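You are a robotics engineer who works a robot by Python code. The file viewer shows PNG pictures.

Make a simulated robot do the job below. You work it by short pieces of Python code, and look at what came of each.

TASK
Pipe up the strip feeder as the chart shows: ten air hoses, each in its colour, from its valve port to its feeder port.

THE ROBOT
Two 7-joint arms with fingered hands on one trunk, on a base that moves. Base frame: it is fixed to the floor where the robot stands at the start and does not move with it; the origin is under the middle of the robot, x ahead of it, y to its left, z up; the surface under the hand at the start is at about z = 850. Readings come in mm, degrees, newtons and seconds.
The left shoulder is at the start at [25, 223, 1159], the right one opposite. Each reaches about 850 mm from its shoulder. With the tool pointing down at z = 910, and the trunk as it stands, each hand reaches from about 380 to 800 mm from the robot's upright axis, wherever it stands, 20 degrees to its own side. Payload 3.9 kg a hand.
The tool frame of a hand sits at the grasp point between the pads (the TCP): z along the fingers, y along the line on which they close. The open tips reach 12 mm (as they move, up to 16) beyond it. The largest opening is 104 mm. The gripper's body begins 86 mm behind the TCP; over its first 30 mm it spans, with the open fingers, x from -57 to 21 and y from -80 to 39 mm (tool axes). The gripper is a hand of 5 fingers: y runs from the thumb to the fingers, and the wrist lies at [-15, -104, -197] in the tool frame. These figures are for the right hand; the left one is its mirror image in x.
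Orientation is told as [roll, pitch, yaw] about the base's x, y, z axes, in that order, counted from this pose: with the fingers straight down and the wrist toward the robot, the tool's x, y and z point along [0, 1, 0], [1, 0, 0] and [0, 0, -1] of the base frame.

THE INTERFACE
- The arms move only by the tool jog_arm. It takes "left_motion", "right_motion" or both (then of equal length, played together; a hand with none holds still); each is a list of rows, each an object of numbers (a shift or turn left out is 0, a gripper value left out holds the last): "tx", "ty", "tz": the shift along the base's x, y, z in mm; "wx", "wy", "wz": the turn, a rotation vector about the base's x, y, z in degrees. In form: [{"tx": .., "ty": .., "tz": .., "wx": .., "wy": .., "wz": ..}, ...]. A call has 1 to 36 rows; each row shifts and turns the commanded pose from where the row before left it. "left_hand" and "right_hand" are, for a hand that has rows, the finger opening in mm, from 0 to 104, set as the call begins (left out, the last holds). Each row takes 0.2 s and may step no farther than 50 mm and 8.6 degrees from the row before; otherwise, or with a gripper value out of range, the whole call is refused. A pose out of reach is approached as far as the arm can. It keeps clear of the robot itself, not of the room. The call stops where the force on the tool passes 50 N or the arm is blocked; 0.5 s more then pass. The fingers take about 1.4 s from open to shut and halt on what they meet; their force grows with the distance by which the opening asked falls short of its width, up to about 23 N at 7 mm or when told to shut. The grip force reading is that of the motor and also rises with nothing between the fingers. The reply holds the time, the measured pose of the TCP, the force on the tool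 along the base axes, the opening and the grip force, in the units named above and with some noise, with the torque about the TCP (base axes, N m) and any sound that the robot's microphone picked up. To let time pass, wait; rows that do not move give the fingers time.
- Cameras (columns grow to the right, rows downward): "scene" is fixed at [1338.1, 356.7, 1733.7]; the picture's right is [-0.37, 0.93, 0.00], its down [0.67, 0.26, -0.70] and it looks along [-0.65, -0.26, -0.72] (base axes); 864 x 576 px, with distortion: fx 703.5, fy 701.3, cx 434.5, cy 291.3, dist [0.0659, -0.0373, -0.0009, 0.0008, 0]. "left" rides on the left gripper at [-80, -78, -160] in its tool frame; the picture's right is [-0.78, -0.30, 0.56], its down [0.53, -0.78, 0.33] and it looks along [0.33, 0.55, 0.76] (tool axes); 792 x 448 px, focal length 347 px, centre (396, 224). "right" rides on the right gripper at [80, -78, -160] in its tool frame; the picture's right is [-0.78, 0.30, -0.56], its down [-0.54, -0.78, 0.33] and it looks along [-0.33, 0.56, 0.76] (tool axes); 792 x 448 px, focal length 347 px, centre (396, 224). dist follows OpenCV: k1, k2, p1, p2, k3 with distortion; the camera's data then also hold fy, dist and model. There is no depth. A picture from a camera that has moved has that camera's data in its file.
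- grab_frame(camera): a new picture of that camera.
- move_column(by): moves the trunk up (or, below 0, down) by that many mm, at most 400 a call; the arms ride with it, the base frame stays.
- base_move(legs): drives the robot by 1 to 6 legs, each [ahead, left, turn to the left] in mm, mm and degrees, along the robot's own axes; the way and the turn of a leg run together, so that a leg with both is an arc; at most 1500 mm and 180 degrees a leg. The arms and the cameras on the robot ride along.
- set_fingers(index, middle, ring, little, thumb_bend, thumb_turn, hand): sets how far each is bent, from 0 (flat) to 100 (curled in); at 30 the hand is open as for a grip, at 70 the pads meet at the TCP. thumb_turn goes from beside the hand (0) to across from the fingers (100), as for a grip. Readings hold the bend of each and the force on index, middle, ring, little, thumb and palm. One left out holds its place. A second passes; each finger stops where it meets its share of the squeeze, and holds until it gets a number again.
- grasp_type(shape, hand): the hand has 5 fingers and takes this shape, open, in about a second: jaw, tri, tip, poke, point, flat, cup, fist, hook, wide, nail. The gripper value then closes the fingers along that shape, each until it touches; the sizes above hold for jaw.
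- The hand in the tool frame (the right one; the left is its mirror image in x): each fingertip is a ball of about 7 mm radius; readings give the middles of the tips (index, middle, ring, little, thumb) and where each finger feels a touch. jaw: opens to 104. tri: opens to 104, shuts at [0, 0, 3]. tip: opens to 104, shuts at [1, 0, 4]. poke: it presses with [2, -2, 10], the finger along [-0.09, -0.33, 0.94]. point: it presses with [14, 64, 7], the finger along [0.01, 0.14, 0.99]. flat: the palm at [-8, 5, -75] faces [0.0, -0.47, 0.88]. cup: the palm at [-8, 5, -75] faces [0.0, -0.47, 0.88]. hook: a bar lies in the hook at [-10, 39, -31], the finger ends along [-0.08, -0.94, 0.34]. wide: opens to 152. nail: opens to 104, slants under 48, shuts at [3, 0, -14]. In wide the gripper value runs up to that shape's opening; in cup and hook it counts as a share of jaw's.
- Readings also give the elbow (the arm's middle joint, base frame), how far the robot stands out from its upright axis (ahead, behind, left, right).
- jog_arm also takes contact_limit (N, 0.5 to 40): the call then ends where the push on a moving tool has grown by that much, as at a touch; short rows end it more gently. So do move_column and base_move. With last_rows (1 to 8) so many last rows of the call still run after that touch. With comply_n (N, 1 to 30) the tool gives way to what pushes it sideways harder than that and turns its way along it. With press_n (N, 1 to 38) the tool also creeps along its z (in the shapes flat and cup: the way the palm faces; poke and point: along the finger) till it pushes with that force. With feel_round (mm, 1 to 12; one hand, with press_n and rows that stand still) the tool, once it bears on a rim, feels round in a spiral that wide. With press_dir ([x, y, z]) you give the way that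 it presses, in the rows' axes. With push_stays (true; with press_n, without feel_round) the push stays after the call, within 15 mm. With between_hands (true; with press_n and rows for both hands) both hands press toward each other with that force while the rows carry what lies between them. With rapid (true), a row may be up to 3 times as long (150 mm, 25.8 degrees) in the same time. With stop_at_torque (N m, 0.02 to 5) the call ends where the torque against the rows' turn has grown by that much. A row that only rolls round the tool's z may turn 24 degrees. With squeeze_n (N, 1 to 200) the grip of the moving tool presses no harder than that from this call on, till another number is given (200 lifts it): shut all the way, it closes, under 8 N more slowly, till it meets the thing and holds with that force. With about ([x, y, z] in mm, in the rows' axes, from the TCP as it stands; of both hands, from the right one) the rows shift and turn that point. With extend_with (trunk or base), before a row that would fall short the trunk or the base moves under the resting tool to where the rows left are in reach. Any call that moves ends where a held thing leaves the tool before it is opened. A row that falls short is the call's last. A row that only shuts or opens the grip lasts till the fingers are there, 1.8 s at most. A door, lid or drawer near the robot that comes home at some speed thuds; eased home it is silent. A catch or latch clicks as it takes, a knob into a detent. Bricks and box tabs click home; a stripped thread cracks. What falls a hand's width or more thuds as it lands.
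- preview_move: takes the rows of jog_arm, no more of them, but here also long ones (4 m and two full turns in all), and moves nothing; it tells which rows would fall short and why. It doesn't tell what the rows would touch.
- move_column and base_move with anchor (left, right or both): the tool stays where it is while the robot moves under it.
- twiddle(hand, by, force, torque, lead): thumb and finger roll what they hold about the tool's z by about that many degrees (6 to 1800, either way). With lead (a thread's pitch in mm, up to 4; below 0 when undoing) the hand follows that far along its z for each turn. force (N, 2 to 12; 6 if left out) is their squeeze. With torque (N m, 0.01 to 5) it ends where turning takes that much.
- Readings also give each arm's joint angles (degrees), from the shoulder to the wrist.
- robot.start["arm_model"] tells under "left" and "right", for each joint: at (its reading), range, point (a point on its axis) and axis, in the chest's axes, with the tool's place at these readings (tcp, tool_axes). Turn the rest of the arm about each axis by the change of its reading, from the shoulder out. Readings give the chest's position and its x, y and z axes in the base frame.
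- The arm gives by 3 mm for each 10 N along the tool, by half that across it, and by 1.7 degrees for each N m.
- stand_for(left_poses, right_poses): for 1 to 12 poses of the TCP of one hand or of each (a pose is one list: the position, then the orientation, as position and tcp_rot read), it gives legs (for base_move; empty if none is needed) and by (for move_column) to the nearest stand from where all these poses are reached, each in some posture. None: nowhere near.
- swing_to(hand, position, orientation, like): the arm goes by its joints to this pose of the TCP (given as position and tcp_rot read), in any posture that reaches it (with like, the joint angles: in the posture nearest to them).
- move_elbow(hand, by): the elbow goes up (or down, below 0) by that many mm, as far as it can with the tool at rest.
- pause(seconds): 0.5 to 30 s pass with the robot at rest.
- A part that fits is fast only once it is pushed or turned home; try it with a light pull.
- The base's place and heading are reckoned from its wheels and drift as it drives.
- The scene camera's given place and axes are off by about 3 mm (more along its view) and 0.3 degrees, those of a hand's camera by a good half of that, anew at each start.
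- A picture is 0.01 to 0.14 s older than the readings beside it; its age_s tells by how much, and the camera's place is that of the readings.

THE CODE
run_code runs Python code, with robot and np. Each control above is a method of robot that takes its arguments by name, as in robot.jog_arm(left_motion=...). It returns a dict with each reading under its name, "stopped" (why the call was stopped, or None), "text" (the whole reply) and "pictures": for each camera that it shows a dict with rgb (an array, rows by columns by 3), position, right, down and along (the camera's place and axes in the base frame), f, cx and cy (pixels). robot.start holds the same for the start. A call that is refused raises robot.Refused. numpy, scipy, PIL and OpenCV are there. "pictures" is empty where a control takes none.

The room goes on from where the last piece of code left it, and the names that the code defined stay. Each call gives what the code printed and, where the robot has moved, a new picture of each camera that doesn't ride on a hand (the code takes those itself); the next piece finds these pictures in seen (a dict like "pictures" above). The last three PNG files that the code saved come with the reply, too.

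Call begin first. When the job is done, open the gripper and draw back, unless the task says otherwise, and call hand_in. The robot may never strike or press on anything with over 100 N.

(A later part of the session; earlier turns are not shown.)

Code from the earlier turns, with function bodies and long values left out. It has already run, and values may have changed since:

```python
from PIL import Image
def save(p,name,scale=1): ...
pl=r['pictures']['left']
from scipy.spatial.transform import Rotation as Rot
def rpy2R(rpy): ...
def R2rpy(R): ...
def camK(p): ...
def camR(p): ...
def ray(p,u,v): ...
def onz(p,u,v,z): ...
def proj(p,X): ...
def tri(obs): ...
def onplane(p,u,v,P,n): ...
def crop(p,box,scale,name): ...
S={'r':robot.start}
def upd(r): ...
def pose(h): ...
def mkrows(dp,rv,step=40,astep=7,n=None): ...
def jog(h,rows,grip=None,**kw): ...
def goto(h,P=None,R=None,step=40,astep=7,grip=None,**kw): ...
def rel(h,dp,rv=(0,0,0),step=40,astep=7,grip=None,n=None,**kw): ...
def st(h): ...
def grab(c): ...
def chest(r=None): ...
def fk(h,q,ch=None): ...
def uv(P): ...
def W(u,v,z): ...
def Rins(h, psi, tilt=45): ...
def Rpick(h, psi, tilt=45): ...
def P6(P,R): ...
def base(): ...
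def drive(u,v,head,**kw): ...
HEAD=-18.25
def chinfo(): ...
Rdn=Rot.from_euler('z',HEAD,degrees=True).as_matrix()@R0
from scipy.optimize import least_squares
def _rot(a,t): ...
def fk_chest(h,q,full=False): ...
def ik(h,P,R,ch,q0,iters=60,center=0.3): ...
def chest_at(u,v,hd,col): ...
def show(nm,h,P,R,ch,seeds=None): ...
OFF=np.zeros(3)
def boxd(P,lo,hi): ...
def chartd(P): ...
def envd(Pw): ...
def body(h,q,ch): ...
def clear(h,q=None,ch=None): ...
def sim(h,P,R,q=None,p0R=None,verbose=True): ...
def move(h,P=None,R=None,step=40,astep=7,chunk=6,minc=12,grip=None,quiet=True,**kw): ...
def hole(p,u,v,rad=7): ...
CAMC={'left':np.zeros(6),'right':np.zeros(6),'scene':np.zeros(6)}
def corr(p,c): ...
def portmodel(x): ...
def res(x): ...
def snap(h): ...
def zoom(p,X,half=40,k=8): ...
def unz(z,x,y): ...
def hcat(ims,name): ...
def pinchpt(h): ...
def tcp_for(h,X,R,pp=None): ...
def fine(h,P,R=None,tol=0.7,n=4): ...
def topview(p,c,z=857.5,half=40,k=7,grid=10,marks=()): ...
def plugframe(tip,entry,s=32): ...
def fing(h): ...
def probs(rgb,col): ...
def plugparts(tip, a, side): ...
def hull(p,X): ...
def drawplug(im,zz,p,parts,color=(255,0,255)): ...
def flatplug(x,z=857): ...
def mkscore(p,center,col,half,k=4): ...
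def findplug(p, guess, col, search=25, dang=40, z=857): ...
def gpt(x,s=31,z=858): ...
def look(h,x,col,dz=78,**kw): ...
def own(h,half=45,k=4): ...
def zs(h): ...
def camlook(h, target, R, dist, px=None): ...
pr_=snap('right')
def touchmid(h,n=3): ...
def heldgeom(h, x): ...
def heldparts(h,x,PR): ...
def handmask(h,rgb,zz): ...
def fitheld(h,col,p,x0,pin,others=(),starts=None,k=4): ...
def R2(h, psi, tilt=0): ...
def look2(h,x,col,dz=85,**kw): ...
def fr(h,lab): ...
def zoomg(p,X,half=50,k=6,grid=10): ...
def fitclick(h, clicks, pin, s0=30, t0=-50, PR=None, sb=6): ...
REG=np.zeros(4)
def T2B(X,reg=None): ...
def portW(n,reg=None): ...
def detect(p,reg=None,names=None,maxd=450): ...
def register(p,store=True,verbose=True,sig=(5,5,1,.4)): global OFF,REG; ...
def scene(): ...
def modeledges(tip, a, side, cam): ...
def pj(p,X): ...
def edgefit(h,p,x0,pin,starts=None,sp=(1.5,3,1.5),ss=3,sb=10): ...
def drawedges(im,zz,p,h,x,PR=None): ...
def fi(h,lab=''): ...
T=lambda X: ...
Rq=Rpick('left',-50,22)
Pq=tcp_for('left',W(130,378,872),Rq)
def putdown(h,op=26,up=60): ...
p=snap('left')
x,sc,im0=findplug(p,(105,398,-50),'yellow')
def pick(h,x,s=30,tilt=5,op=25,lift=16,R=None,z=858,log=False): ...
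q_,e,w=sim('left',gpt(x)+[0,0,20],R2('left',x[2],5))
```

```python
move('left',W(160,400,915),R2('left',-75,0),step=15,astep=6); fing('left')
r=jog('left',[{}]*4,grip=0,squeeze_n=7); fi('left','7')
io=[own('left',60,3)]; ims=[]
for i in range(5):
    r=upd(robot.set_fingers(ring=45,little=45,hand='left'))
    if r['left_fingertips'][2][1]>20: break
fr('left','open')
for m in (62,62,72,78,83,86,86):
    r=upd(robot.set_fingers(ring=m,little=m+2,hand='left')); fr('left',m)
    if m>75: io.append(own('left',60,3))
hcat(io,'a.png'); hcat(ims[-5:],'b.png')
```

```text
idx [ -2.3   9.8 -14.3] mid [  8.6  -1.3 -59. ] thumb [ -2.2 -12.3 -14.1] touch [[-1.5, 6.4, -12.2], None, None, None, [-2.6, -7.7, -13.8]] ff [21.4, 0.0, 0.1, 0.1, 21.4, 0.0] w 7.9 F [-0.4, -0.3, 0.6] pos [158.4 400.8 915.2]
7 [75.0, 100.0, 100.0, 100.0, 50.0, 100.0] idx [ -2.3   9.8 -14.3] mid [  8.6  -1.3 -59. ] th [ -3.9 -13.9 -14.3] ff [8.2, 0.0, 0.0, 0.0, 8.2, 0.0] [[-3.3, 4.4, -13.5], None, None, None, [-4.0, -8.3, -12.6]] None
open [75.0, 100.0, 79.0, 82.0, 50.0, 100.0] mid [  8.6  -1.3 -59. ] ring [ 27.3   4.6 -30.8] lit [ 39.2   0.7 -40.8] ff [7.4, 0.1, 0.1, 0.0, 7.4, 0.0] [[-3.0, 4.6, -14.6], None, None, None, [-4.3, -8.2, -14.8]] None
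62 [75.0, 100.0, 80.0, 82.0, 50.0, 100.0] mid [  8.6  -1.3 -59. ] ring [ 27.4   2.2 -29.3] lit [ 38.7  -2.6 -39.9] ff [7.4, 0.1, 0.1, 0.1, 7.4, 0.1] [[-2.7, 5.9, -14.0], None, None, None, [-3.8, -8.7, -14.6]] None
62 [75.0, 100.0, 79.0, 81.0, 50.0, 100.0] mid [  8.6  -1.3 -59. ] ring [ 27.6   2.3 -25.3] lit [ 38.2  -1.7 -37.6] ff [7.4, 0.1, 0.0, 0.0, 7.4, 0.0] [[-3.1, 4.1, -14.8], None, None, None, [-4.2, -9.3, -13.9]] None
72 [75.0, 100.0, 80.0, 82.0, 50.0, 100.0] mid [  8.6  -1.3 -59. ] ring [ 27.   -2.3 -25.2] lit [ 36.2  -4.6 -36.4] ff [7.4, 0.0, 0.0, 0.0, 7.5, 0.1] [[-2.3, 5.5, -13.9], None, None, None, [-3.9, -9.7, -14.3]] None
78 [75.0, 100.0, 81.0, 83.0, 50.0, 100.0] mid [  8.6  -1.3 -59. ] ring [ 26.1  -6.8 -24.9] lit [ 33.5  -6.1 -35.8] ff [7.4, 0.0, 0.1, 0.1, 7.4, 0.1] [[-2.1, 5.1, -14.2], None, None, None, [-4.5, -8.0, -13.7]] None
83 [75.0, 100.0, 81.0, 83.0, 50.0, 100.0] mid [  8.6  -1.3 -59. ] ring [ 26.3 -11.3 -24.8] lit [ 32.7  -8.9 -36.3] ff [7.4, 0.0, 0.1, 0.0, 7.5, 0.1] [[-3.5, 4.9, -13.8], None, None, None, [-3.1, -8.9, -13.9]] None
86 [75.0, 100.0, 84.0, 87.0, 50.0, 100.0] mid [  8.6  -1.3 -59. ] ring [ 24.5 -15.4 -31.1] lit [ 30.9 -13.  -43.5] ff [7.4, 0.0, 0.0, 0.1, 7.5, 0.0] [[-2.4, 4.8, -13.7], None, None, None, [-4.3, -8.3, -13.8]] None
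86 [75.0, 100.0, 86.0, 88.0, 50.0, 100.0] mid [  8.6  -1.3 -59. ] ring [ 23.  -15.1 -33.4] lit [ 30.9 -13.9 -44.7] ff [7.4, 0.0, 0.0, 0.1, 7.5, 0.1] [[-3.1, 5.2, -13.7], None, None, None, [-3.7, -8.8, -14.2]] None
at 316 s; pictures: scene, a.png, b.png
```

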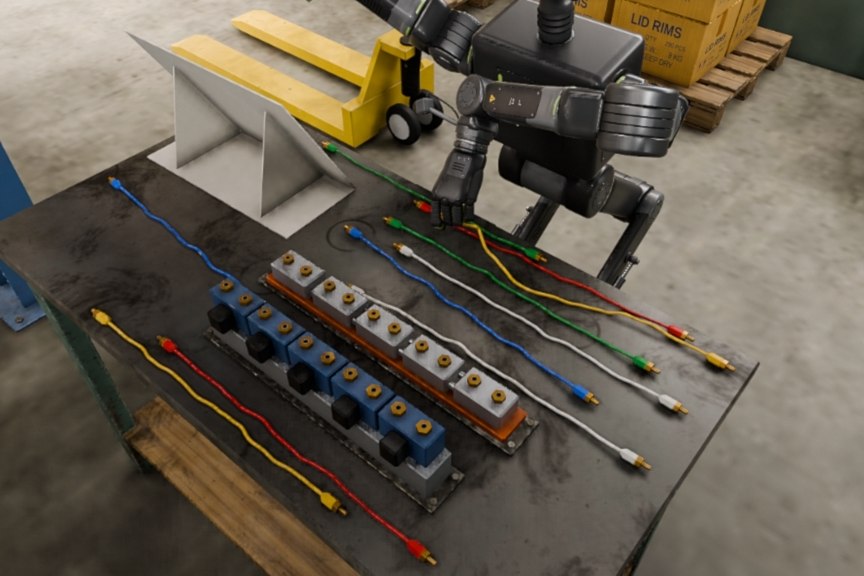

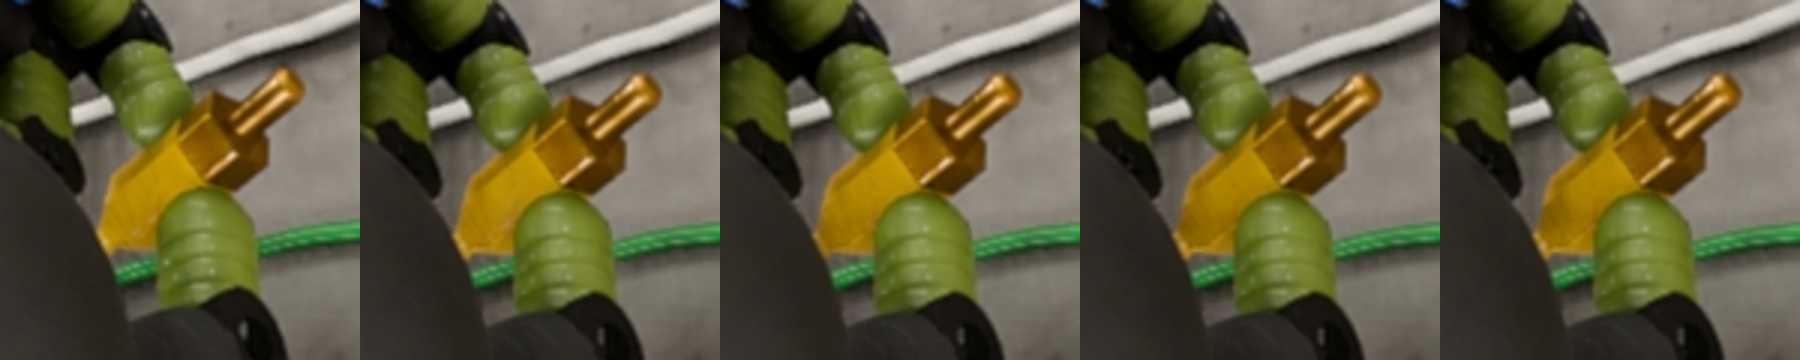

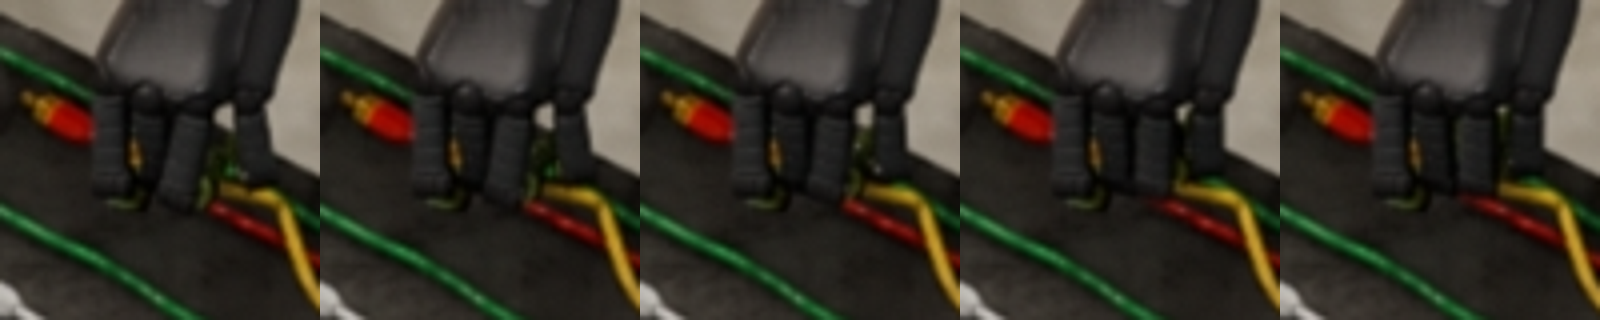

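```python
r=jog('left',[{}]*5,squeeze_n=200); fi('left','200 no grip')
r=upd(robot.set_fingers(little=86,hand='left')); fi('left','sf')
r=upd(robot.set_fingers(little=86,hand='left')); fi('left','sf')
if r['left_finger forces'][0]<15:
    r=jog('left',[{}]*6,grip=0,squeeze_n=200); fi('left','grip')
io=[own('left',60,3)]
for tl,Pw in ((25,W(200,420,960)),(50,W(250,450,1000)),(75,W(300,480,1020))):
    Rq=Rpick('left',75 if tl>30 else 90,tl); q_,e,w=sim('left',Pw,Rq)
    if e>5: break
    move('left',Pw,Rq,step=15,astep=5); fi('left',tl); io.append(own('left',60,3))
hcat(io,'a.png')
```

```text
200 no grip [75.0, 100.0, 86.0, 88.0, 50.0, 100.0] idx [ -4.5  10.  -14.5] mid [  8.6  -1.3 -59. ] th [ -3.9 -13.9 -14.3] ff [7.3, 0.0, 0.0, 0.1, 7.5, 0.1] [[-2.9, 5.5, -14.4], None, None, None, [-4.5, -9.3, -14.8]] None
sf [75.0, 100.0, 86.0, 86.0, 50.0, 100.0] idx [ -4.5  10.  -14.5] mid [  8.6  -1.3 -59. ] th [ -3.9 -13.9 -14.3] ff [7.4, 0.0, 0.1, 0.0, 7.6, 0.0] [[-2.9, 4.3, -13.9], None, None, None, [-4.1, -9.0, -14.4]] None
sf [75.0, 100.0, 86.0, 86.0, 50.0, 100.0] idx [ -4.5  10.  -14.5] mid [  8.6  -1.3 -59. ] th [ -3.9 -13.9 -14.3] ff [7.4, 0.1, 0.1, 0.1, 7.4, 0.1] [[-3.1, 5.5, -14.5], None, None, None, [-3.5, -9.7, -14.8]] None
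grip [74.0, 100.0, 100.0, 100.0, 50.0, 100.0] idx [ -2.7  10.3 -13.3] mid [  8.7  -1.6 -58.2] th [ -3.4 -13.4 -15.6] ff [21.0, 0.0, 0.0, 0.0, 21.0, 0.0] [[-2.1, 6.3, -13.7], None, None, None, [-2.8, -8.2, -14.3]] None
sim err 0 marg 19 (152, 'palm', 'table') [ 138.   15. -106.  119.   85.  -96.   90.]
25 [74.0, 100.0, 100.0, 100.0, 50.0, 100.0] idx [ -2.7  10.3 -13.3] mid [  8.4  -2.4 -59.2] th [ -3.4 -13.4 -15.6] ff [20.9, 0.1, 0.0, 0.0, 20.8, 0.0] [[-2.4, 5.8, -12.9], None, None, None, [-3.3, -8.9, -13.9]] None
sim err 0 marg 15 (164, 'cam', 'table') [ 143.   15. -112.  122.   76. -100.   65.]
50 [75.0, 100.0, 100.0, 100.0, 50.0, 100.0] idx [ -2.7  10.3 -13.3] mid [  8.4  -2.4 -59.2] th [ -3.9 -13.3 -15.3] ff [20.8, 0.0, 0.0, 0.0, 20.8, 0.0] [[-4.4, 6.2, -12.9], None, None, None, [-3.5, -8.3, -14.1]] None
sim err 0 marg 9 (106, 'cam', 'table') [ 145.    9. -125.  122.   65. -106.   57.]
75 [75.0, 100.0, 100.0, 100.0, 50.0, 100.0] idx [ -3.6   9.7 -13.9] mid [  8.4  -2.4 -59.2] th [ -3.9 -13.3 -15.3] ff [21.4, 0.1, 0.0, 0.0, 21.3, 0.0] [[-2.9, 6.3, -12.3], None, None, None, [-3.7, -8.0, -13.8]] None
at 326 s; pictures: scene, a.png
```

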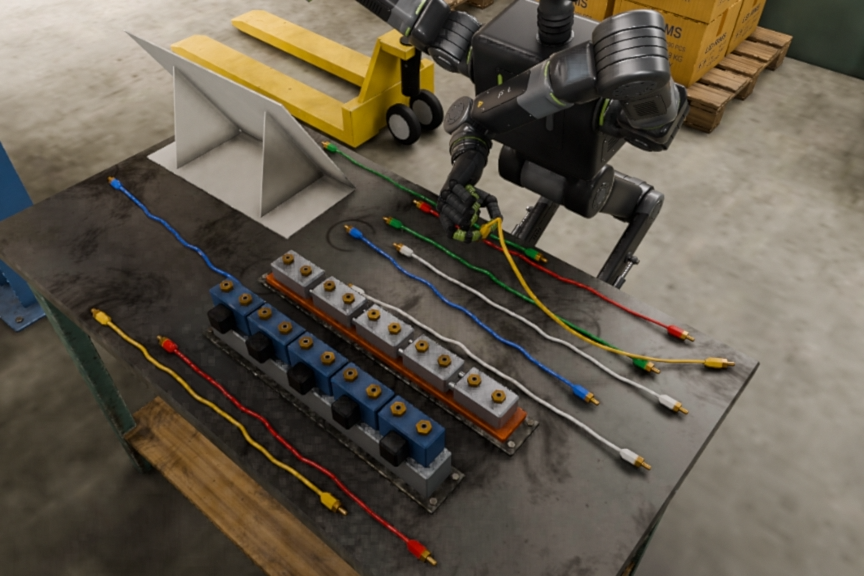

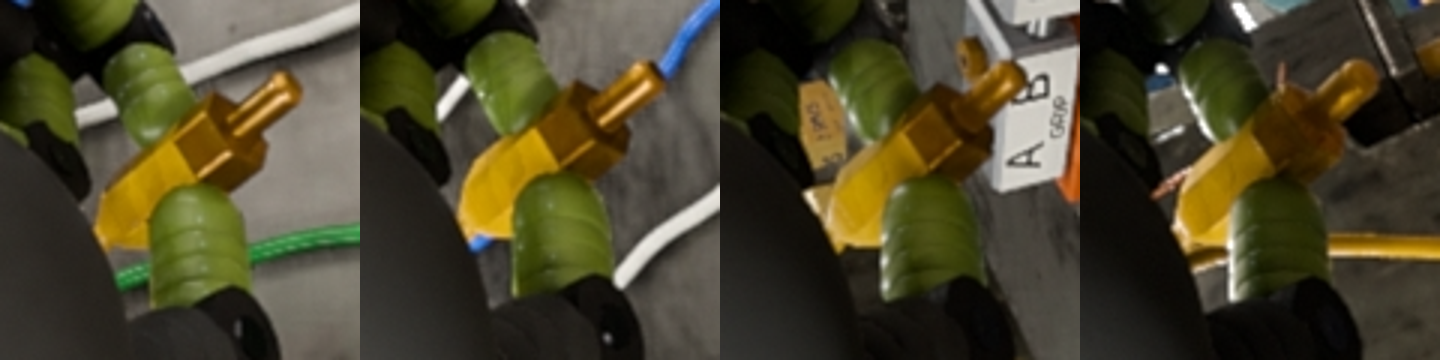

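```python
move('left',W(250,430,990),Rpick('left',80,45),step=15,astep=5)
move('left',W(160,385,920),Rpick('left',85,15),step=15,astep=5)
Rq=Rpick('left',80,15)
move('left',tcp_for('left',W(125,380,880),Rq),Rq,step=15,astep=5)
q=scene(); i0=zoom(q,W(160,380,870),50,4)[0]
putdown('left')
move('left',W(170,410,950),Rpick('left',90,0))
p=snap('left'); hcat([i0,topview(p,(140,375),857,(70,45),4)],'a.png')
move('left',W(380,400,1150),Rdn)
```

```text
STOPPED: stopped in row 9 (left hand): the force on the tool changed by as much as was asked; the commanded pose now lies on the row's line, as far along as the tool got
at 341 s; pictures: scene, a.png
```

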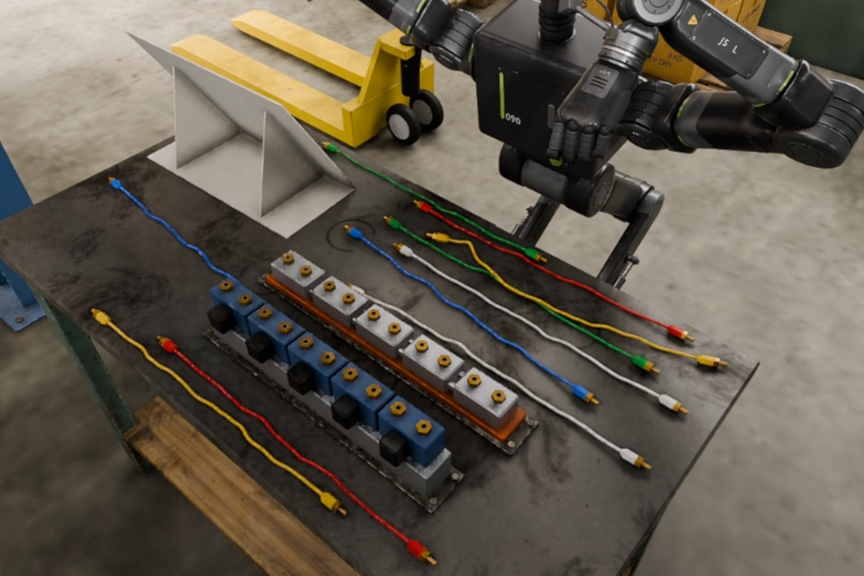

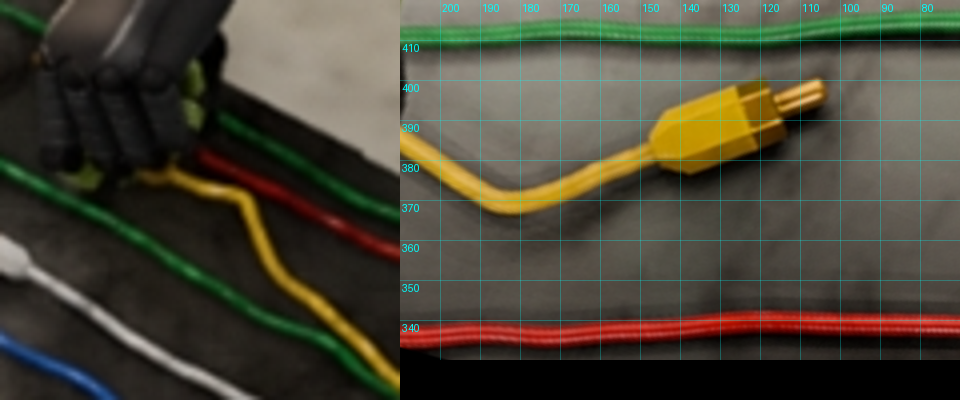

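```python
print('panel',[ (uv(X),np.round(e)) for X,e in [tri([(pl,119/1.5,364/1.5),(pr_,42/1.5,256/1.5)]),tri([(pl,160/1.5,343/1.5),(pr_,75/1.5,252/1.5)]),tri([(pl,226/1.5,335/1.5),(pr_,188/1.5,228/1.5)]),tri([(pl,180/1.5,373/1.5),(pr_,128/1.5,273/1.5)])]])
r=drive(380,0,HEAD)
upd(robot.grasp_type(shape='nail',hand='right')); jog('right',[{}]*2,grip=26)
calr=[]
for P,R in [(W(150,560,1120),Rdn),(W(200,620,1060),Rins('right',60,45)),(W(300,640,1020),Rins('right',75,40)),(W(250,720,1080),Rins('right',45,45)),(W(150,600,1020),Rins('right',80,20))]:
    q_,e,w=sim('right',P,R)
    if e>5 or w[0]<25: continue
    move('right',P,R); p=snap('right'); calr.append(p); register(p)
obs=[(p,detect(p)) for p in calr]
def res(x):
    e=[]
    for i,(p,d) in enumerate(obs):
        q=corr(p,x[4:10]); ns=list(d); q['position']=q['position']+x[10+3*i:13+3*i]; e+=list((proj(q,[portW(n,x[:4]) for n in ns])-np.array([d[n] for n in ns])).ravel())
    return np.r_[e,x[2]/0.7*0.3,x[4:7]/2*0.3,x[7:10]/0.2*0.3,x[10:]/0.6*0.3]
s=least_squares(res,np.r_[REG,np.zeros(6+3*len(obs))],loss='soft_l1',f_scale=0.4)
print(np.round(s.x,2).tolist(),np.median(np.abs(s.fun)))
CAMC['right']=s.x[4:10]; REG=s.x[:4].copy(); save(calr[2],'a.png',1.3)
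```

```text
panel [(array([1224.9,  575.9, 1070.7]), array([1., 1.])), (array([1111.8,  580.5, 1064.7]), array([1., 1.])), (array([1259.1,  709.3,  959.4]), array([34., 34.])), (array([1418.8,  654.9,  948.6]), array([9., 9.]))]
base u,v [382.9  -3.9] head -18.3
sim err 0 marg 9 (202, 'fore', 'chart') [ 132.   44.  -88.   87.  -93.   88. -137.]
reg [-4.5 -1.7  1.  -0.5] ['2', '3', '4', '5', '6', '7', '8', 'A', 'B', 'C', 'D', 'E', 'F', 'G', 'H', 'J', 'K'] med res 0.10
sim err 0 marg 31 (149, 'fore', 'chart') [ 114.   53.  -83.  103. -113.   62.  -79.]
reg [-3.8 -3.7  0.  -0.5] ['2', '3', '4', '5', '6', '7', '10', 'A', 'B', 'C', 'D'] med res 0.05
sim err 0 marg 45 (125, 'elbow', 'chart') [ 110.   39.  -85.   93. -109.   56.  -91.]
reg [-5.8 -4.8 -1.5 -0.7] ['1', '2', '3', '4', '7', '8', '9', 'A', 'B', 'C'] med res 0.10
sim err 0 marg 43 (132, 'elbow', 'chart') [ 118.   31.  -90.   79. -121.   67.  -66.]
reg [-5.8 -4.  -0.9 -0.6] ['1', '2', '3', '4', '5', '10', 'F'] med res 0.06
sim err 0 marg 46 (134, 'fore', 'chart') [ 117.   54.  -86.   94.  -98.   69. -120.]
reg [-4.4 -2.9 -0.8 -0.6] ['2', '3', '4', '5', '6', '7', '8', '9', 'B', 'C', 'D', 'E', 'F', 'G', 'H'] med res 0.11
[-2.72, -4.04, -0.17, -0.57, -1.73, 0.37, -0.83, -0.01, -0.08, -0.03, -0.54, 0.04, -0.63, -0.17, -1.36, -0.87, 1.68, 0.57, 0.82, -0.05, 0.89, 0.16, -0.06, -0.48, 0.59] 0.11996612429456377
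at 356 s; pictures: scene, a.png
```

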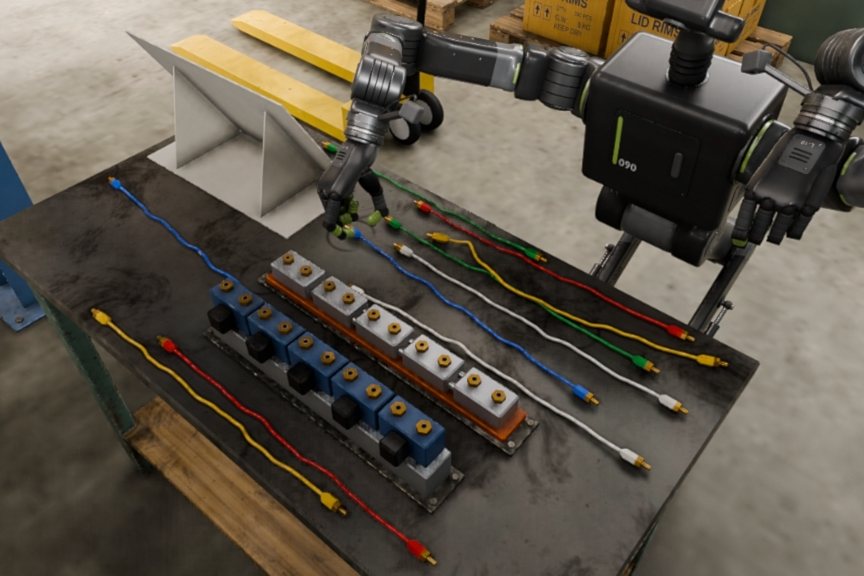

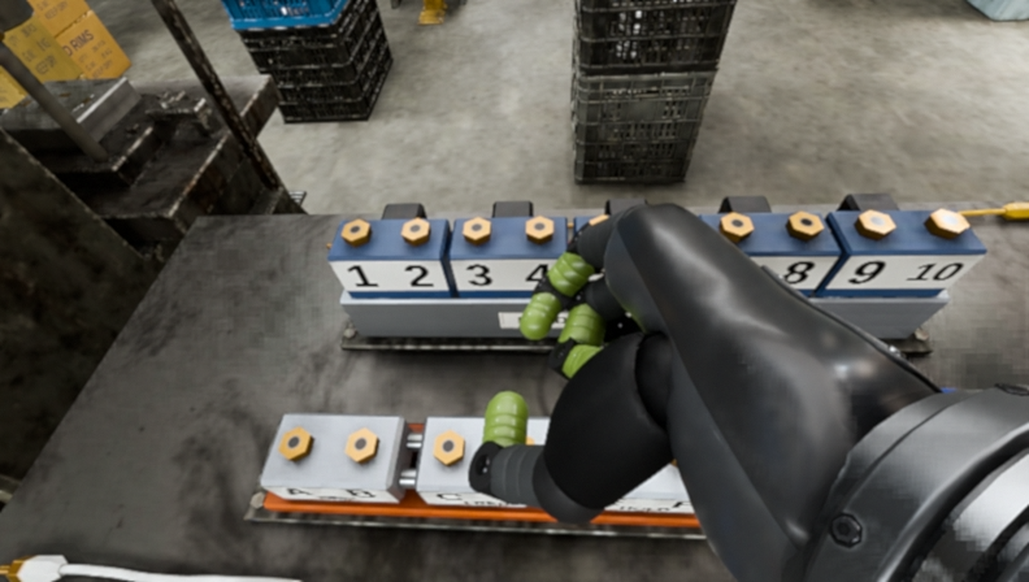

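```python
def envd(Pw):
    P=uv(Pw)-OFF
    return min((boxd(P,(-545,278,810),(704,940,850)),'table'),(boxd(P,(-25,615,850),(480,675,917)),'feeder'),(boxd(P,(0,755,850),(450,835,972)),'valves'),(chartd(P),'chart'),(boxd(P,(900,500,0),(2000,2000,2000)),'press'))
def look(h,x,col,dz=85,**kw):
    G=gpt(x); R=Rpick(h,x[2],0)
    P=G+R@np.array([0,30,0])+[0,0,dz]; q_,e,w=sim(h,P,R)
    if e>8 or w[0]<12: raise RuntimeError('look: not safe')
    move(h,P,R); p=snap(h); S['lastp']=p; return findplug(p,x,col,**kw)
r=drive(280,0,HEAD)
move('right',W(60,520,1020),Rpick('right',-95,0)); p=snap('right'); register(p)
x,sc,im0=findplug(p,(-33,477,-100),'blue'); print(x,sc)
x,sc,im0=look('right',x,'blue'); print(x,sc); st('right'); print(clear('right'))
hcat([im0,Image.fromarray(S['lastp']['rgb'])],'a.png')
G=gpt(x,34); q_,e,w=sim('right',G,Rpick('right',x[2],5)); sim('right',G,Rpick('right',x[2],52),q_,(G,Rpick('right',x[2],5)))
```

```text
base u,v [281.4   0.5] head -18.8
reg [-2.3 -3.9 -0.8 -0.6] ['8', '9', '10', 'D', 'E', 'F', 'G', 'H', 'J'] med res 0.06
[-32.  472.9 -95.1] 763.4301261594425
sim err 0 marg 26 (40, 'palm', 'chart') [ 115.   65.  -92.  118. -110.   78. -121.]
[-32.9 472.1 -94.7] 779.6882678400697
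right t 360.2 pos [480.4, -163.2, 939.8] rot [-0.1, -0.1, -23.3] F [-0.2, 0.5, -0.8] T [-0.01, 0.03, -0.02] w 25.7 gf 0.0 ff [0.1, 0.0, 0.0, 0.0, 0.0, 0.0] q [116.7, 65.3, -94.4, 117.7, -109.8, 76.8, -120.6]
(40, 'palm', 'chart')
sim err 0 marg 17 (46, 'palm', 'chart') [ 106.   67.  -98.  127. -125.   77. -112.]
sim err 0 marg 8 (15, 'cam', 'table') [ 118.   32. -124.  120. -129.  107. -107.]
at 360 s; pictures: scene, a.png
```

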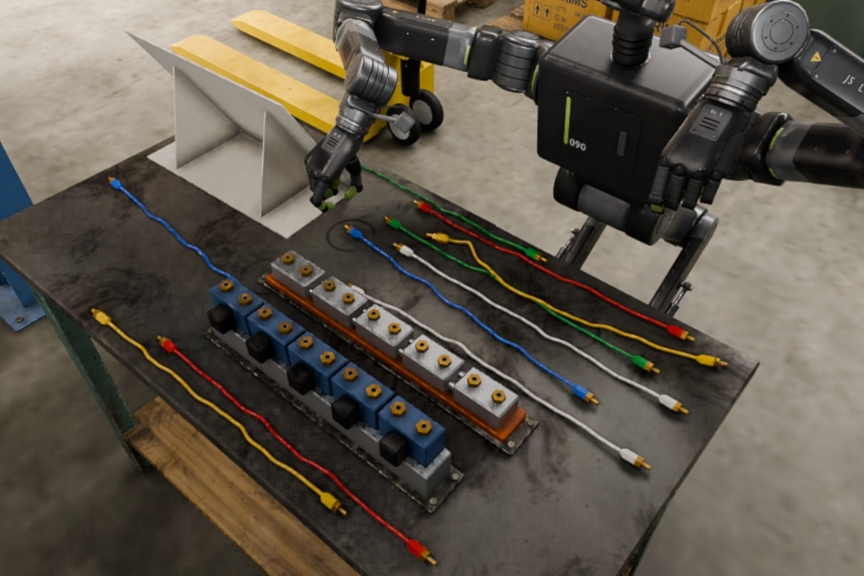

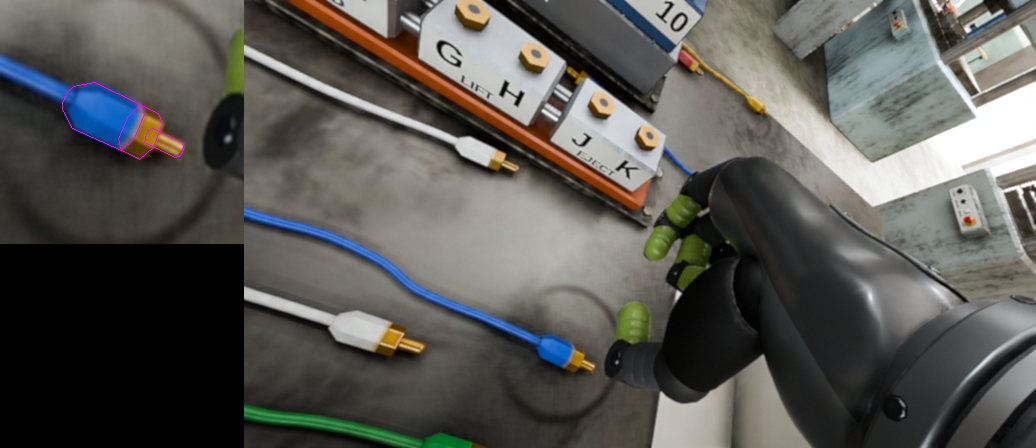

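```python
h='right'
ok=pick(h,x,s=34,R=Rpick(h,x[2],5),log=True,lift=10); print(ok); io=[own(h,60,3)]
if ok:
    r=jog(h,[{}]*4,grip=0,squeeze_n=8); fi(h,'8')
    pp=pinchpt(h); P,R=pose(h); G=P+R@pp; G[2]=860.0
    for tl in (5,20,35,48):
        Rq=Rpick(h,x[2],tl); P0,Rc=pose(h); c=P0+Rc@pp
        r=jog(h,mkrows(G-c,Rot.from_matrix(Rq@Rc.T).as_rotvec(degrees=True),3,3),about=[float(a) for a in Rc@pp],contact_limit=7); fing(h); zs(h); io.append(own(h,60,3))
        if r['stopped']: break
    print(clear(h))
hcat(io,'a.png')
```

```text
down 25.6 0.0 [0.5, 0.0, 0.1, 0.0, 0.0, 0.0] [[5.5, 15.7, -6.1], None, None, None, None]
shut 11.0 5.2 [6.9, 0.1, 0.0, 0.0, 5.7, 0.1] [[3.8, 9.5, -11.3], None, None, None, [3.0, -9.4, -13.0]]
lift 10.4 4.9 [4.4, 0.1, 0.1, 0.1, 4.0, 0.0] [[4.0, 6.5, -13.4], None, None, None, [3.5, -8.5, -13.2]]
12 8.3 11.9 [9.7, 0.1, 0.1, 0.1, 9.4, 0.1] [[5.1, 5.9, -12.5], None, None, None, [3.9, -8.3, -13.2]]
30 6.7 23.4 [20.5, 0.1, 0.0, 0.0, 20.9, 0.0] [[3.1, 5.7, -11.8], None, None, None, [2.6, -9.0, -11.2]]
  idx [  4.3  10.  -12.8] mid [ -7.8  -2.5 -58.8] thumb [  2.9 -12.2 -15.1] touch [[2.9, 5.6, -12.0], None, None, None, [3.2, -8.8, -11.8]] ff [20.5, 0.1, 0.0, 0.0, 20.9, 0.0] w 6.7 F [-0.2, 0.4, -0.6] pos [ -1.8 475.7 853.3]
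True
8 [74.0, 100.0, 100.0, 100.0, 50.0, 100.0] idx [  2.8   9.1 -13.2] mid [ -7.8  -2.5 -58.8] th [  3.8 -14.  -13.9] ff [8.0, 0.0, 0.1, 0.0, 8.2, 0.0] [[4.0, 6.0, -12.3], None, None, None, [3.7, -8.8, -12.2]] None
  idx [  2.8   9.1 -13.2] mid [ -7.8  -2.5 -58.8] thumb [  3.8 -14.  -13.9] touch [[4.5, 5.7, -11.8], None, None, None, [3.7, -9.0, -12.0]] ff [8.6, 0.1, 0.0, 0.0, 8.4, 0.0] w 7.3 F [0.3, -0.2, -0.2] pos [ -2.7 475.  847.7]
     tips [  0.4 484.4 860.6] [  3.4 461.5 861.3] touch [array([  2.3, 481.2, 859.1]), array([  2.7, 466.5, 859.4])]
  idx [  2.8   9.1 -13.2] mid [ -7.8  -2.5 -58.8] thumb [  3.7 -13.9 -15.6] touch [[3.1, 4.8, -12.7], None, None, None, [3.4, -8.8, -12.9]] ff [9.0, 0.0, 0.0, 0.0, 10.3, 0.0] w 7.2 F [-1.1, 0.6, 2.5] pos [ -5.  477.1 849.2]
     tips [  1.4 486.7 860.6] [  4.9 463.9 862.6] touch [array([  1.8, 482.4, 860.1]), array([  3.3, 468.9, 860.1])]
  idx [  2.8   9.9 -13.7] mid [ -7.8  -2.5 -58.8] thumb [  3.7 -13.9 -15.6] touch [[2.8, 5.9, -12.5], None, None, None, [3.4, -8.8, -12.8]] ff [10.3, 0.1, 0.0, 0.0, 10.0, 0.1] w 7.7 F [1.1, 1.2, 3.2] pos [ -7.4 476.9 850.8]
     tips [  1.9 487.6 860.5] [  5.6 464.  861.4] touch [array([  1.5, 483.5, 859.5]), array([  3.4, 468.9, 859.3])]
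  idx [  2.8   9.9 -13.7] mid [ -7.8  -2.5 -58.8] thumb [  3.7 -13.9 -15.6] touch [[2.7, 5.2, -12.1], None, None, None, [2.3, -9.0, -12.2]] ff [10.2, 0.1, 0.1, 0.0, 10.6, 0.0] w 7.7 F [0.8, 1.2, 3.5] pos [-10.5 475.1 853.3]
     tips [  0.7 486.  860.3] [  4.7 462.5 861. ] touch [array([ -0.2, 481.2, 859.3]), array([  0.8, 467.1, 859.8])]
(25, 'cam', 'table')
at 380 s; pictures: scene, a.png
```

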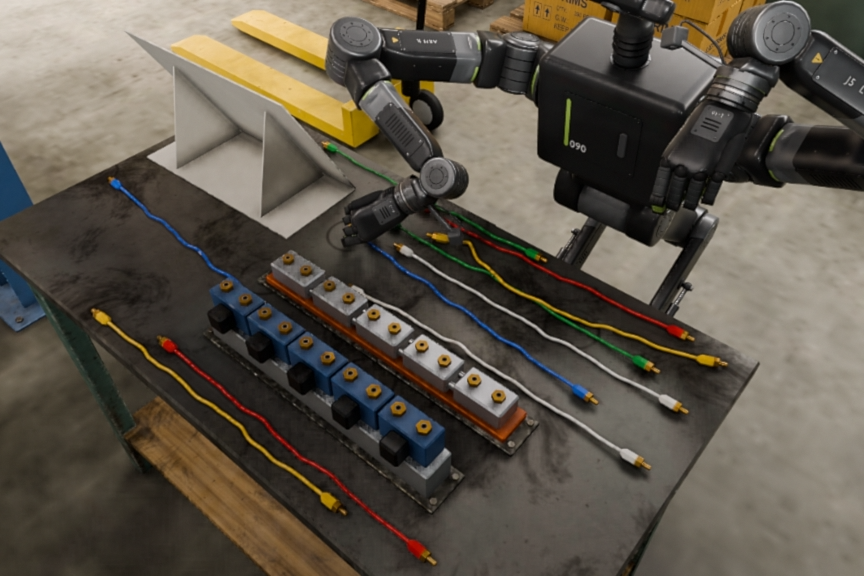

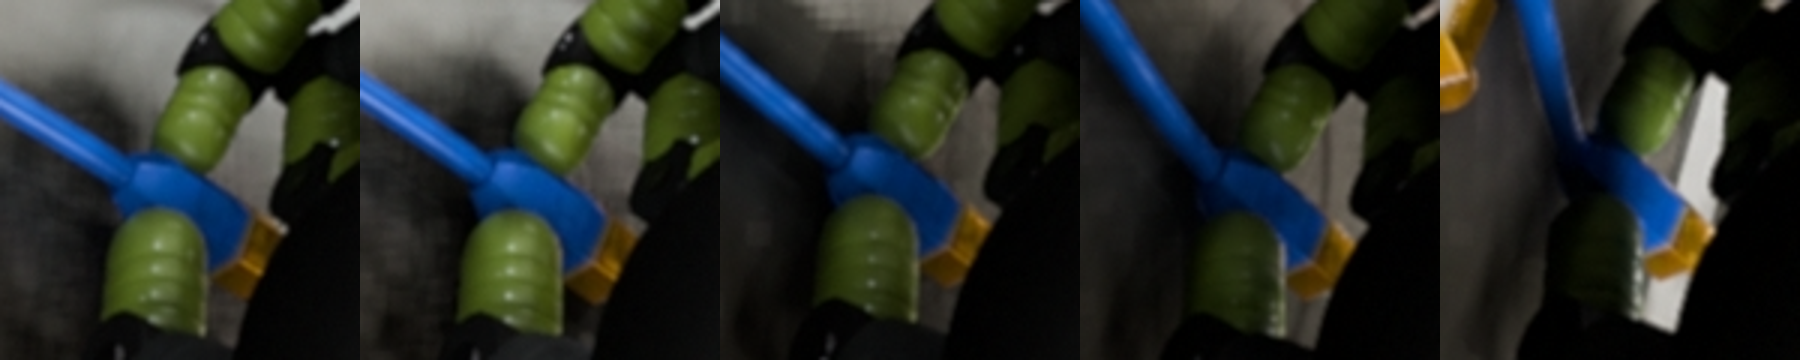

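```python
def tiltabout(h,Rq,G,pp=None,**kw):
    pp=pinchpt(h) if pp is None else pp; P0,Rc=pose(h); c=P0+Rc@pp
    return jog(h,mkrows(G-c,Rot.from_matrix(Rq@Rc.T).as_rotvec(degrees=True),kw.pop('step',5),kw.pop('astep',4)),about=[float(a) for a in Rc@pp],**kw)
tiltabout(h,Rpick(h,x[2],40),G+[0,0,4])
r=jog(h,[{}]*5,grip=0,squeeze_n=30); fi(h,'30 at tilt'); 
tiltabout(h,Rpick(h,x[2],22),G+[0,0,1]); jog(h,[{}]*3,grip=26,squeeze_n=200); rel(h,(0,0,60))
for tl in (45,):
    x,sc,im0=look(h,x,'blue'); print(x,sc)
    ok=pick(h,x,s=33,R=Rpick(h,x[2],tl),log=True,lift=10); print(tl,ok); i1=own(h,60,3)
hcat([im0,i1],'a.png')
```

```text
30 at tilt [75.0, 100.0, 100.0, 100.0, 50.0, 100.0] idx [  2.8   9.9 -13.7] mid [ -8.1  -2.8 -58.2] th [  3.8 -13.4 -13.7] ff [20.9, 0.0, 0.1, 0.0, 21.2, 0.0] [[2.0, 5.3, -10.8], None, None, None, [3.0, -9.4, -11.5]] None
sim err 0 marg 22 (39, 'palm', 'chart') [ 118.   65.  -95.  118. -109.   77. -121.]
[-32.8 467.6 -98.2] 788.2754735203997
down 24.8 0.1 [0.6, 0.0, 0.0, 0.1, 0.9, 0.0] [[5.9, 15.7, -6.2], None, None, None, [7.8, -15.3, -7.5]]
shut 12.3 5.5 [6.3, 0.1, 0.0, 0.0, 5.8, 0.0] [[4.4, 7.2, -11.0], None, None, None, [3.8, -8.8, -11.6]]
lift 12.7 2.8 [2.7, 0.1, 0.0, 0.1, 2.7, 0.0] [[2.7, 6.9, -12.7], None, None, None, [4.0, -8.8, -11.7]]
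12 10.3 5.6 [5.4, 0.0, 0.0, 0.0, 5.3, 0.1] [[3.3, 7.1, -12.0], None, None, None, [2.8, -8.9, -10.6]]
30 8.9 10.3 [9.7, 0.1, 0.0, 0.0, 9.4, 0.1] [[2.1, 5.9, -13.1], None, None, None, [3.1, -9.4, -10.5]]
  idx [  2.1  10.8 -13.2] mid [ -9.1  -1.6 -58.9] thumb [  3.1 -14.3 -14. ] touch [[1.1, 6.5, -11.4], None, None, None, [2.7, -9.1, -11.2]] ff [9.6, 0.1, 0.1, 0.0, 9.5, 0.0] w 8.8 F [0.0, 0.0, -0.6] pos [-10.5 470.9 858.2]
45 True
at 402 s; pictures: scene, a.png
```

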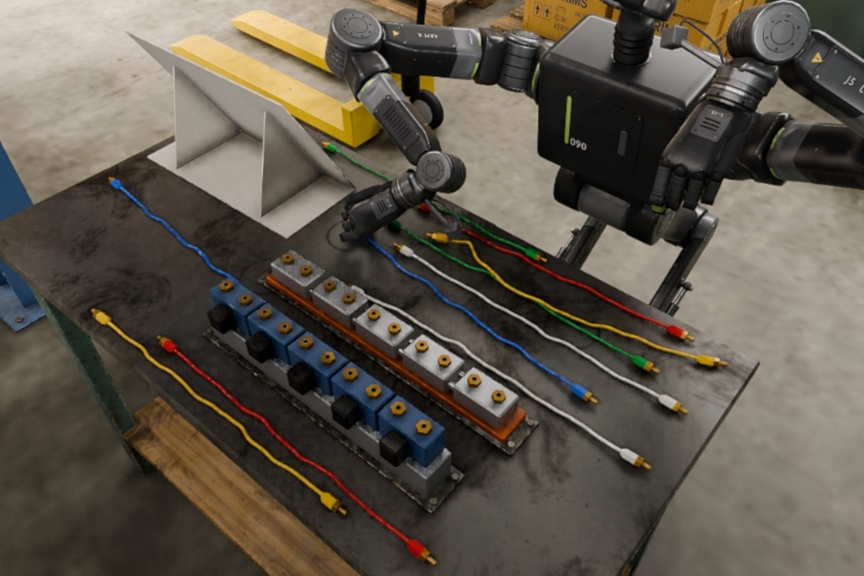

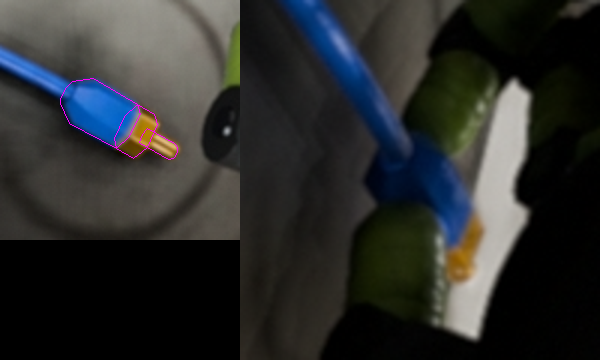

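```python
io=[own(h,60,3)]
for Pw,Rq in ((W(10,490,930),Rpick(h,-98,35)),(W(80,560,1000),Rpick(h,-100,10)),(W(170,660,1040),Rpick(h,-105,-10))):
    q_,e,w=sim(h,Pw,Rq)
    if e>5 or w[0]<15: break
    move(h,Pw,Rq,step=15,astep=4); io.append(own(h,60,3))
fing(h); hcat(io,'a.png')
```

```text
sim err 0 marg 13 (88, 'cam', 'table') [ 127.   41. -115.  119. -118.   99. -111.]
sim err 0 marg 20 (130, 'palm', 'chart') [ 126.   39. -100.  101. -106.   88. -114.]
sim err 0 marg 31 (120, 'fore', 'chart') [ 120.   25.  -92.   74. -103.   78. -112.]
  idx [  2.1  10.8 -13.2] mid [ -9.1  -1.6 -58.9] thumb [  2.5 -13.7 -15.1] touch [[3.9, 6.5, -12.1], None, None, None, [2.1, -8.8, -11.0]] ff [9.3, 0.0, 0.0, 0.0, 9.0, 0.0] w 8.4 F [0.2, 0.6, -0.5] pos [ 169.2  662.1 1039.2]
at 410 s; pictures: scene, a.png
```

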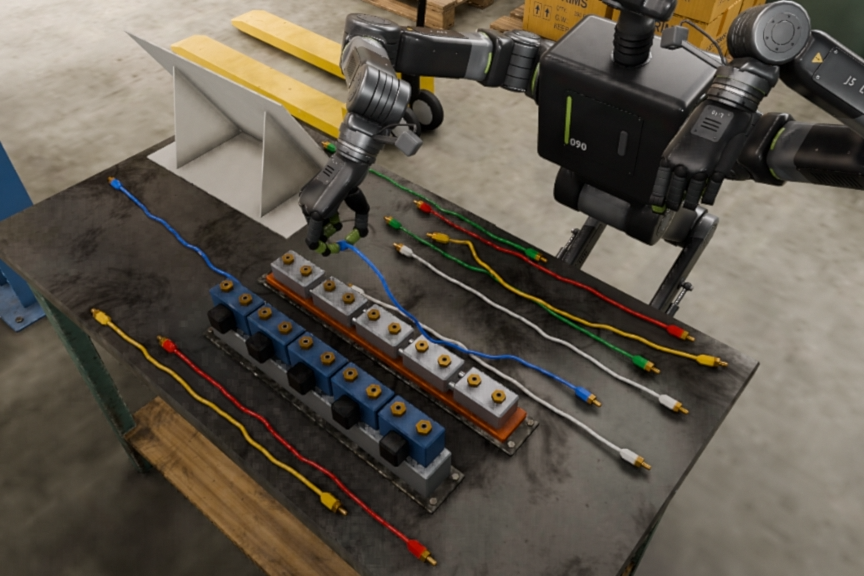

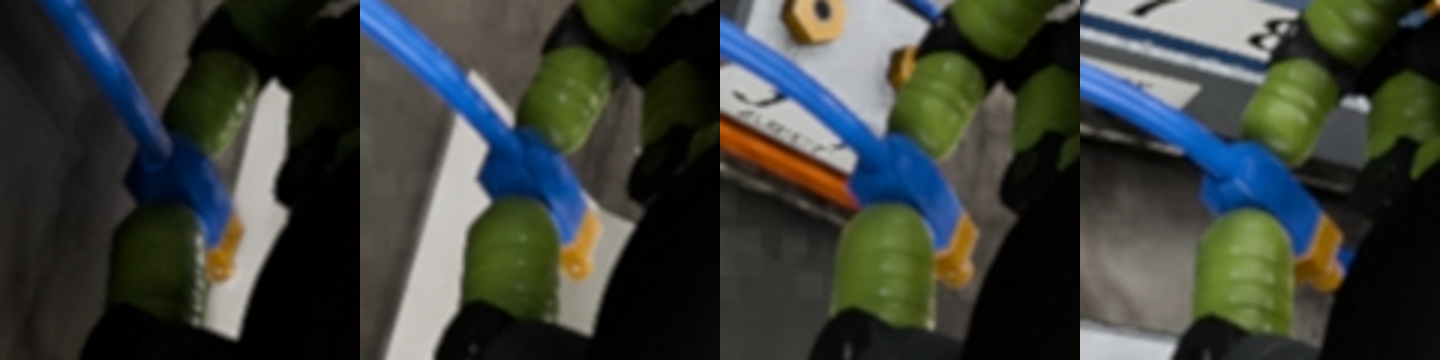

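```python
move(h,W(80,560,980),Rpick(h,-95,10),step=15,astep=4)
Rq=Rpick(h,-92,28); move(h,tcp_for(h,W(30,520,880),Rq),Rq,step=15,astep=4)
putdown(h,up=80)
x,sc,im0=look(h,(0,520,-92),'blue'); print(x,sc)
PARK={'right':lambda:W(uv(np.r_[base()[:2],0])[0]-290,370,1230),'left':lambda:W(uv(np.r_[base()[:2],0])[0]+270,380,1180)}
def park(h):
    P,R=pose(h); Pp=PARK[h]()
    if P[2]<Pp[2]-60: move(h,P+[0,0,min(150,Pp[2]-P[2])],R)
    q_,e,w=sim(h,Pp,Rdn,verbose=False)
    if w[0]<15: raise RuntimeError('park unsafe %s'%(w,))
    move(h,Pp,Rdn)
park('right'); drive(50,0,HEAD); print(clear('right'),clear('left'))
h='left'; move(h,W(150,520,1050),Rpick(h,90,0)); register(snap(h))
x,sc,im1=look2(h,x,'blue'); print(x,sc); hcat([im0,im1],'a.png')
```

```text
STOPPED: stopped in row 9 (right hand): the force on the tool changed by as much as was asked; the commanded pose now lies on the row's line, as far along as the tool got
sim err 0 marg 31 (72, 'palm', 'chart') [ 117.   56.  -95.  109. -108.   75. -123.]
[ -2.6 517.6 -91.3] 778.3526473670845
base u,v [37.9 -1.1] head -18.8
(220, 'palm', 'chart') (248, 'upper', 'table')
reg [-7.7 -3.   0.6 -0.6] ['5', '6', '7', '8', '9', '10', 'E', 'F', 'G', 'H', 'J', 'K'] med res 0.06
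sim err 0 marg 35 (64, 'cam', 'chart') [120.  22. -99. 100.  72. -78.  81.]
[ -8.  521.1 -90.5] 697.8642512895466
at 432 s; pictures: scene, a.png
```

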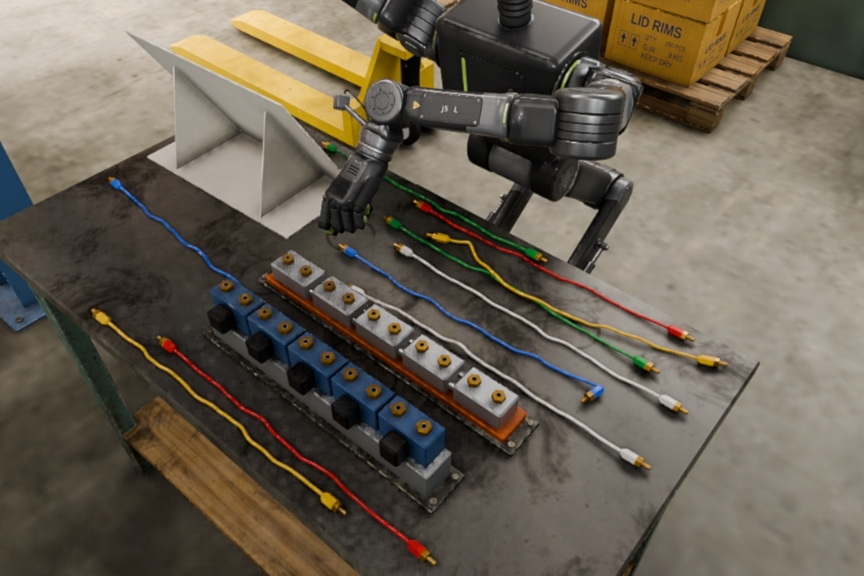

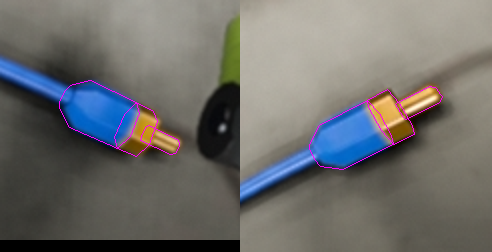

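```python
q=scene(); hcat([zoom(q,(590,392),35,8)[0],topview(q,(530,505),857,55,5)],'a.png')
```

```text
at 432 s; pictures: a.png
```

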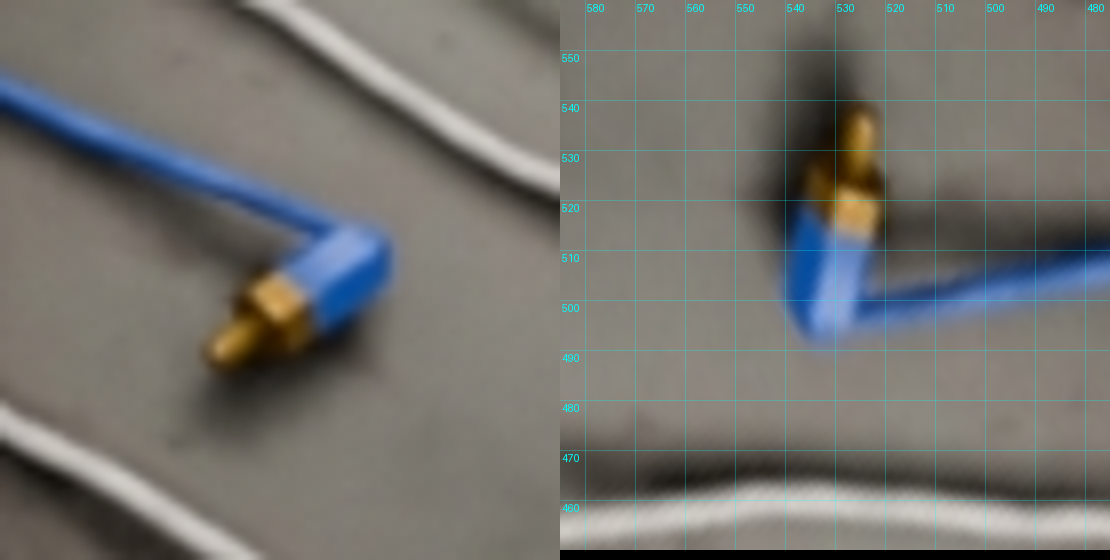

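```python
ok=pick(h,x,s=29,log=True,lift=12); print(ok); io=[own(h,60,3)]; ims=[]
def setf(h,until,n=6,**kw):
    for i in range(n):
        r=upd(robot.set_fingers(hand=h,**kw))
        if r['stopped']: print('STOPPED',r['stopped'])
        if until(np.array(r[h+'_fingertips'])): break
    return r
if ok:
    jog(h,[{}]*2,grip=0,squeeze_n=200)
    P,R=pose(h); move(h,P+W(25,0,22),R2(h,x[2],0),step=10)
    setf(h,lambda f:f[2][1]>14,ring=50,little=50); fr(h,'open')
    setf(h,lambda f:f[2][2]>-4,n=3,ring=62,little=62); fr(h,'62'); io.append(own(h,60,3))
    setf(h,lambda f:f[2][1]<-4,n=3,ring=77,little=77); fr(h,'77'); io.append(own(h,60,3))
    hcat(io,'a.png'); hcat(ims,'b.png')
```

```text
down 25.9 0.1 [2.9, 0.0, 0.0, 0.0, 0.0, 0.0] [[-6.5, 15.0, -7.5], None, None, None, None]
shut 11.5 5.0 [6.6, 0.0, 0.0, 0.1, 4.7, 0.0] [[-4.1, 9.0, -11.6], None, None, None, [-2.9, -7.9, -13.2]]
lift 10.1 4.9 [3.2, 0.1, 0.0, 0.1, 3.0, 0.1] [[-2.6, 5.4, -12.9], None, None, None, [-3.5, -9.0, -13.0]]
12 8.9 12.7 [10.5, 0.0, 0.1, 0.1, 10.2, 0.1] [[-3.1, 5.7, -13.5], None, None, None, [-3.7, -8.3, -14.4]]
30 7.9 23.2 [19.4, 0.0, 0.0, 0.0, 20.0, 0.0] [[-1.9, 5.8, -11.8], None, None, None, [-2.3, -8.0, -11.8]]
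  idx [ -3.9  10.6 -14.2] mid [  8.8  -3.  -57.5] thumb [ -3.4 -12.6 -14.9] touch [[-1.7, 5.8, -11.6], None, None, None, [-2.1, -8.4, -12.5]] ff [19.3, 0.0, 0.0, 0.0, 20.0, 0.0] w 7.9 F [0.6, 0.4, -0.8] pos [ 25.3 520.2 854.7]
True
open [75.0, 100.0, 69.0, 73.0, 50.0, 100.0] mid [  8.8  -3.  -57.5] ring [ 26.7  18.7 -11.6] lit [ 39.1   9.9 -25.3] ff [20.0, 0.1, 0.1, 0.1, 21.0, 0.1] [[-3.3, 5.7, -12.5], None, None, None, [-2.8, -8.1, -12.0]] None
62 [73.0, 100.0, 62.0, 67.0, 100.0, 100.0] mid [  8.8  -3.  -57.5] ring [27.5 17.8  0.1] lit [ 41.9  16.  -14.5] ff [26.3, 0.1, 0.0, 0.0, 26.5, 0.0] [[-1.3, 9.2, -7.9], None, None, None, [-0.8, -4.7, -8.3]] None
77 [75.0, 100.0, 76.0, 77.0, 50.0, 100.0] mid [  8.8  -3.  -57.5] ring [ 27.3  -4.9 -10.7] lit [ 36.2  -4.2 -21.7] ff [22.0, 0.0, 0.0, 0.1, 22.7, 0.0] [[-3.7, 4.6, -8.6], None, None, None, [-5.5, -9.4, -10.3]] None
at 453 s; pictures: scene, a.png, b.png
```

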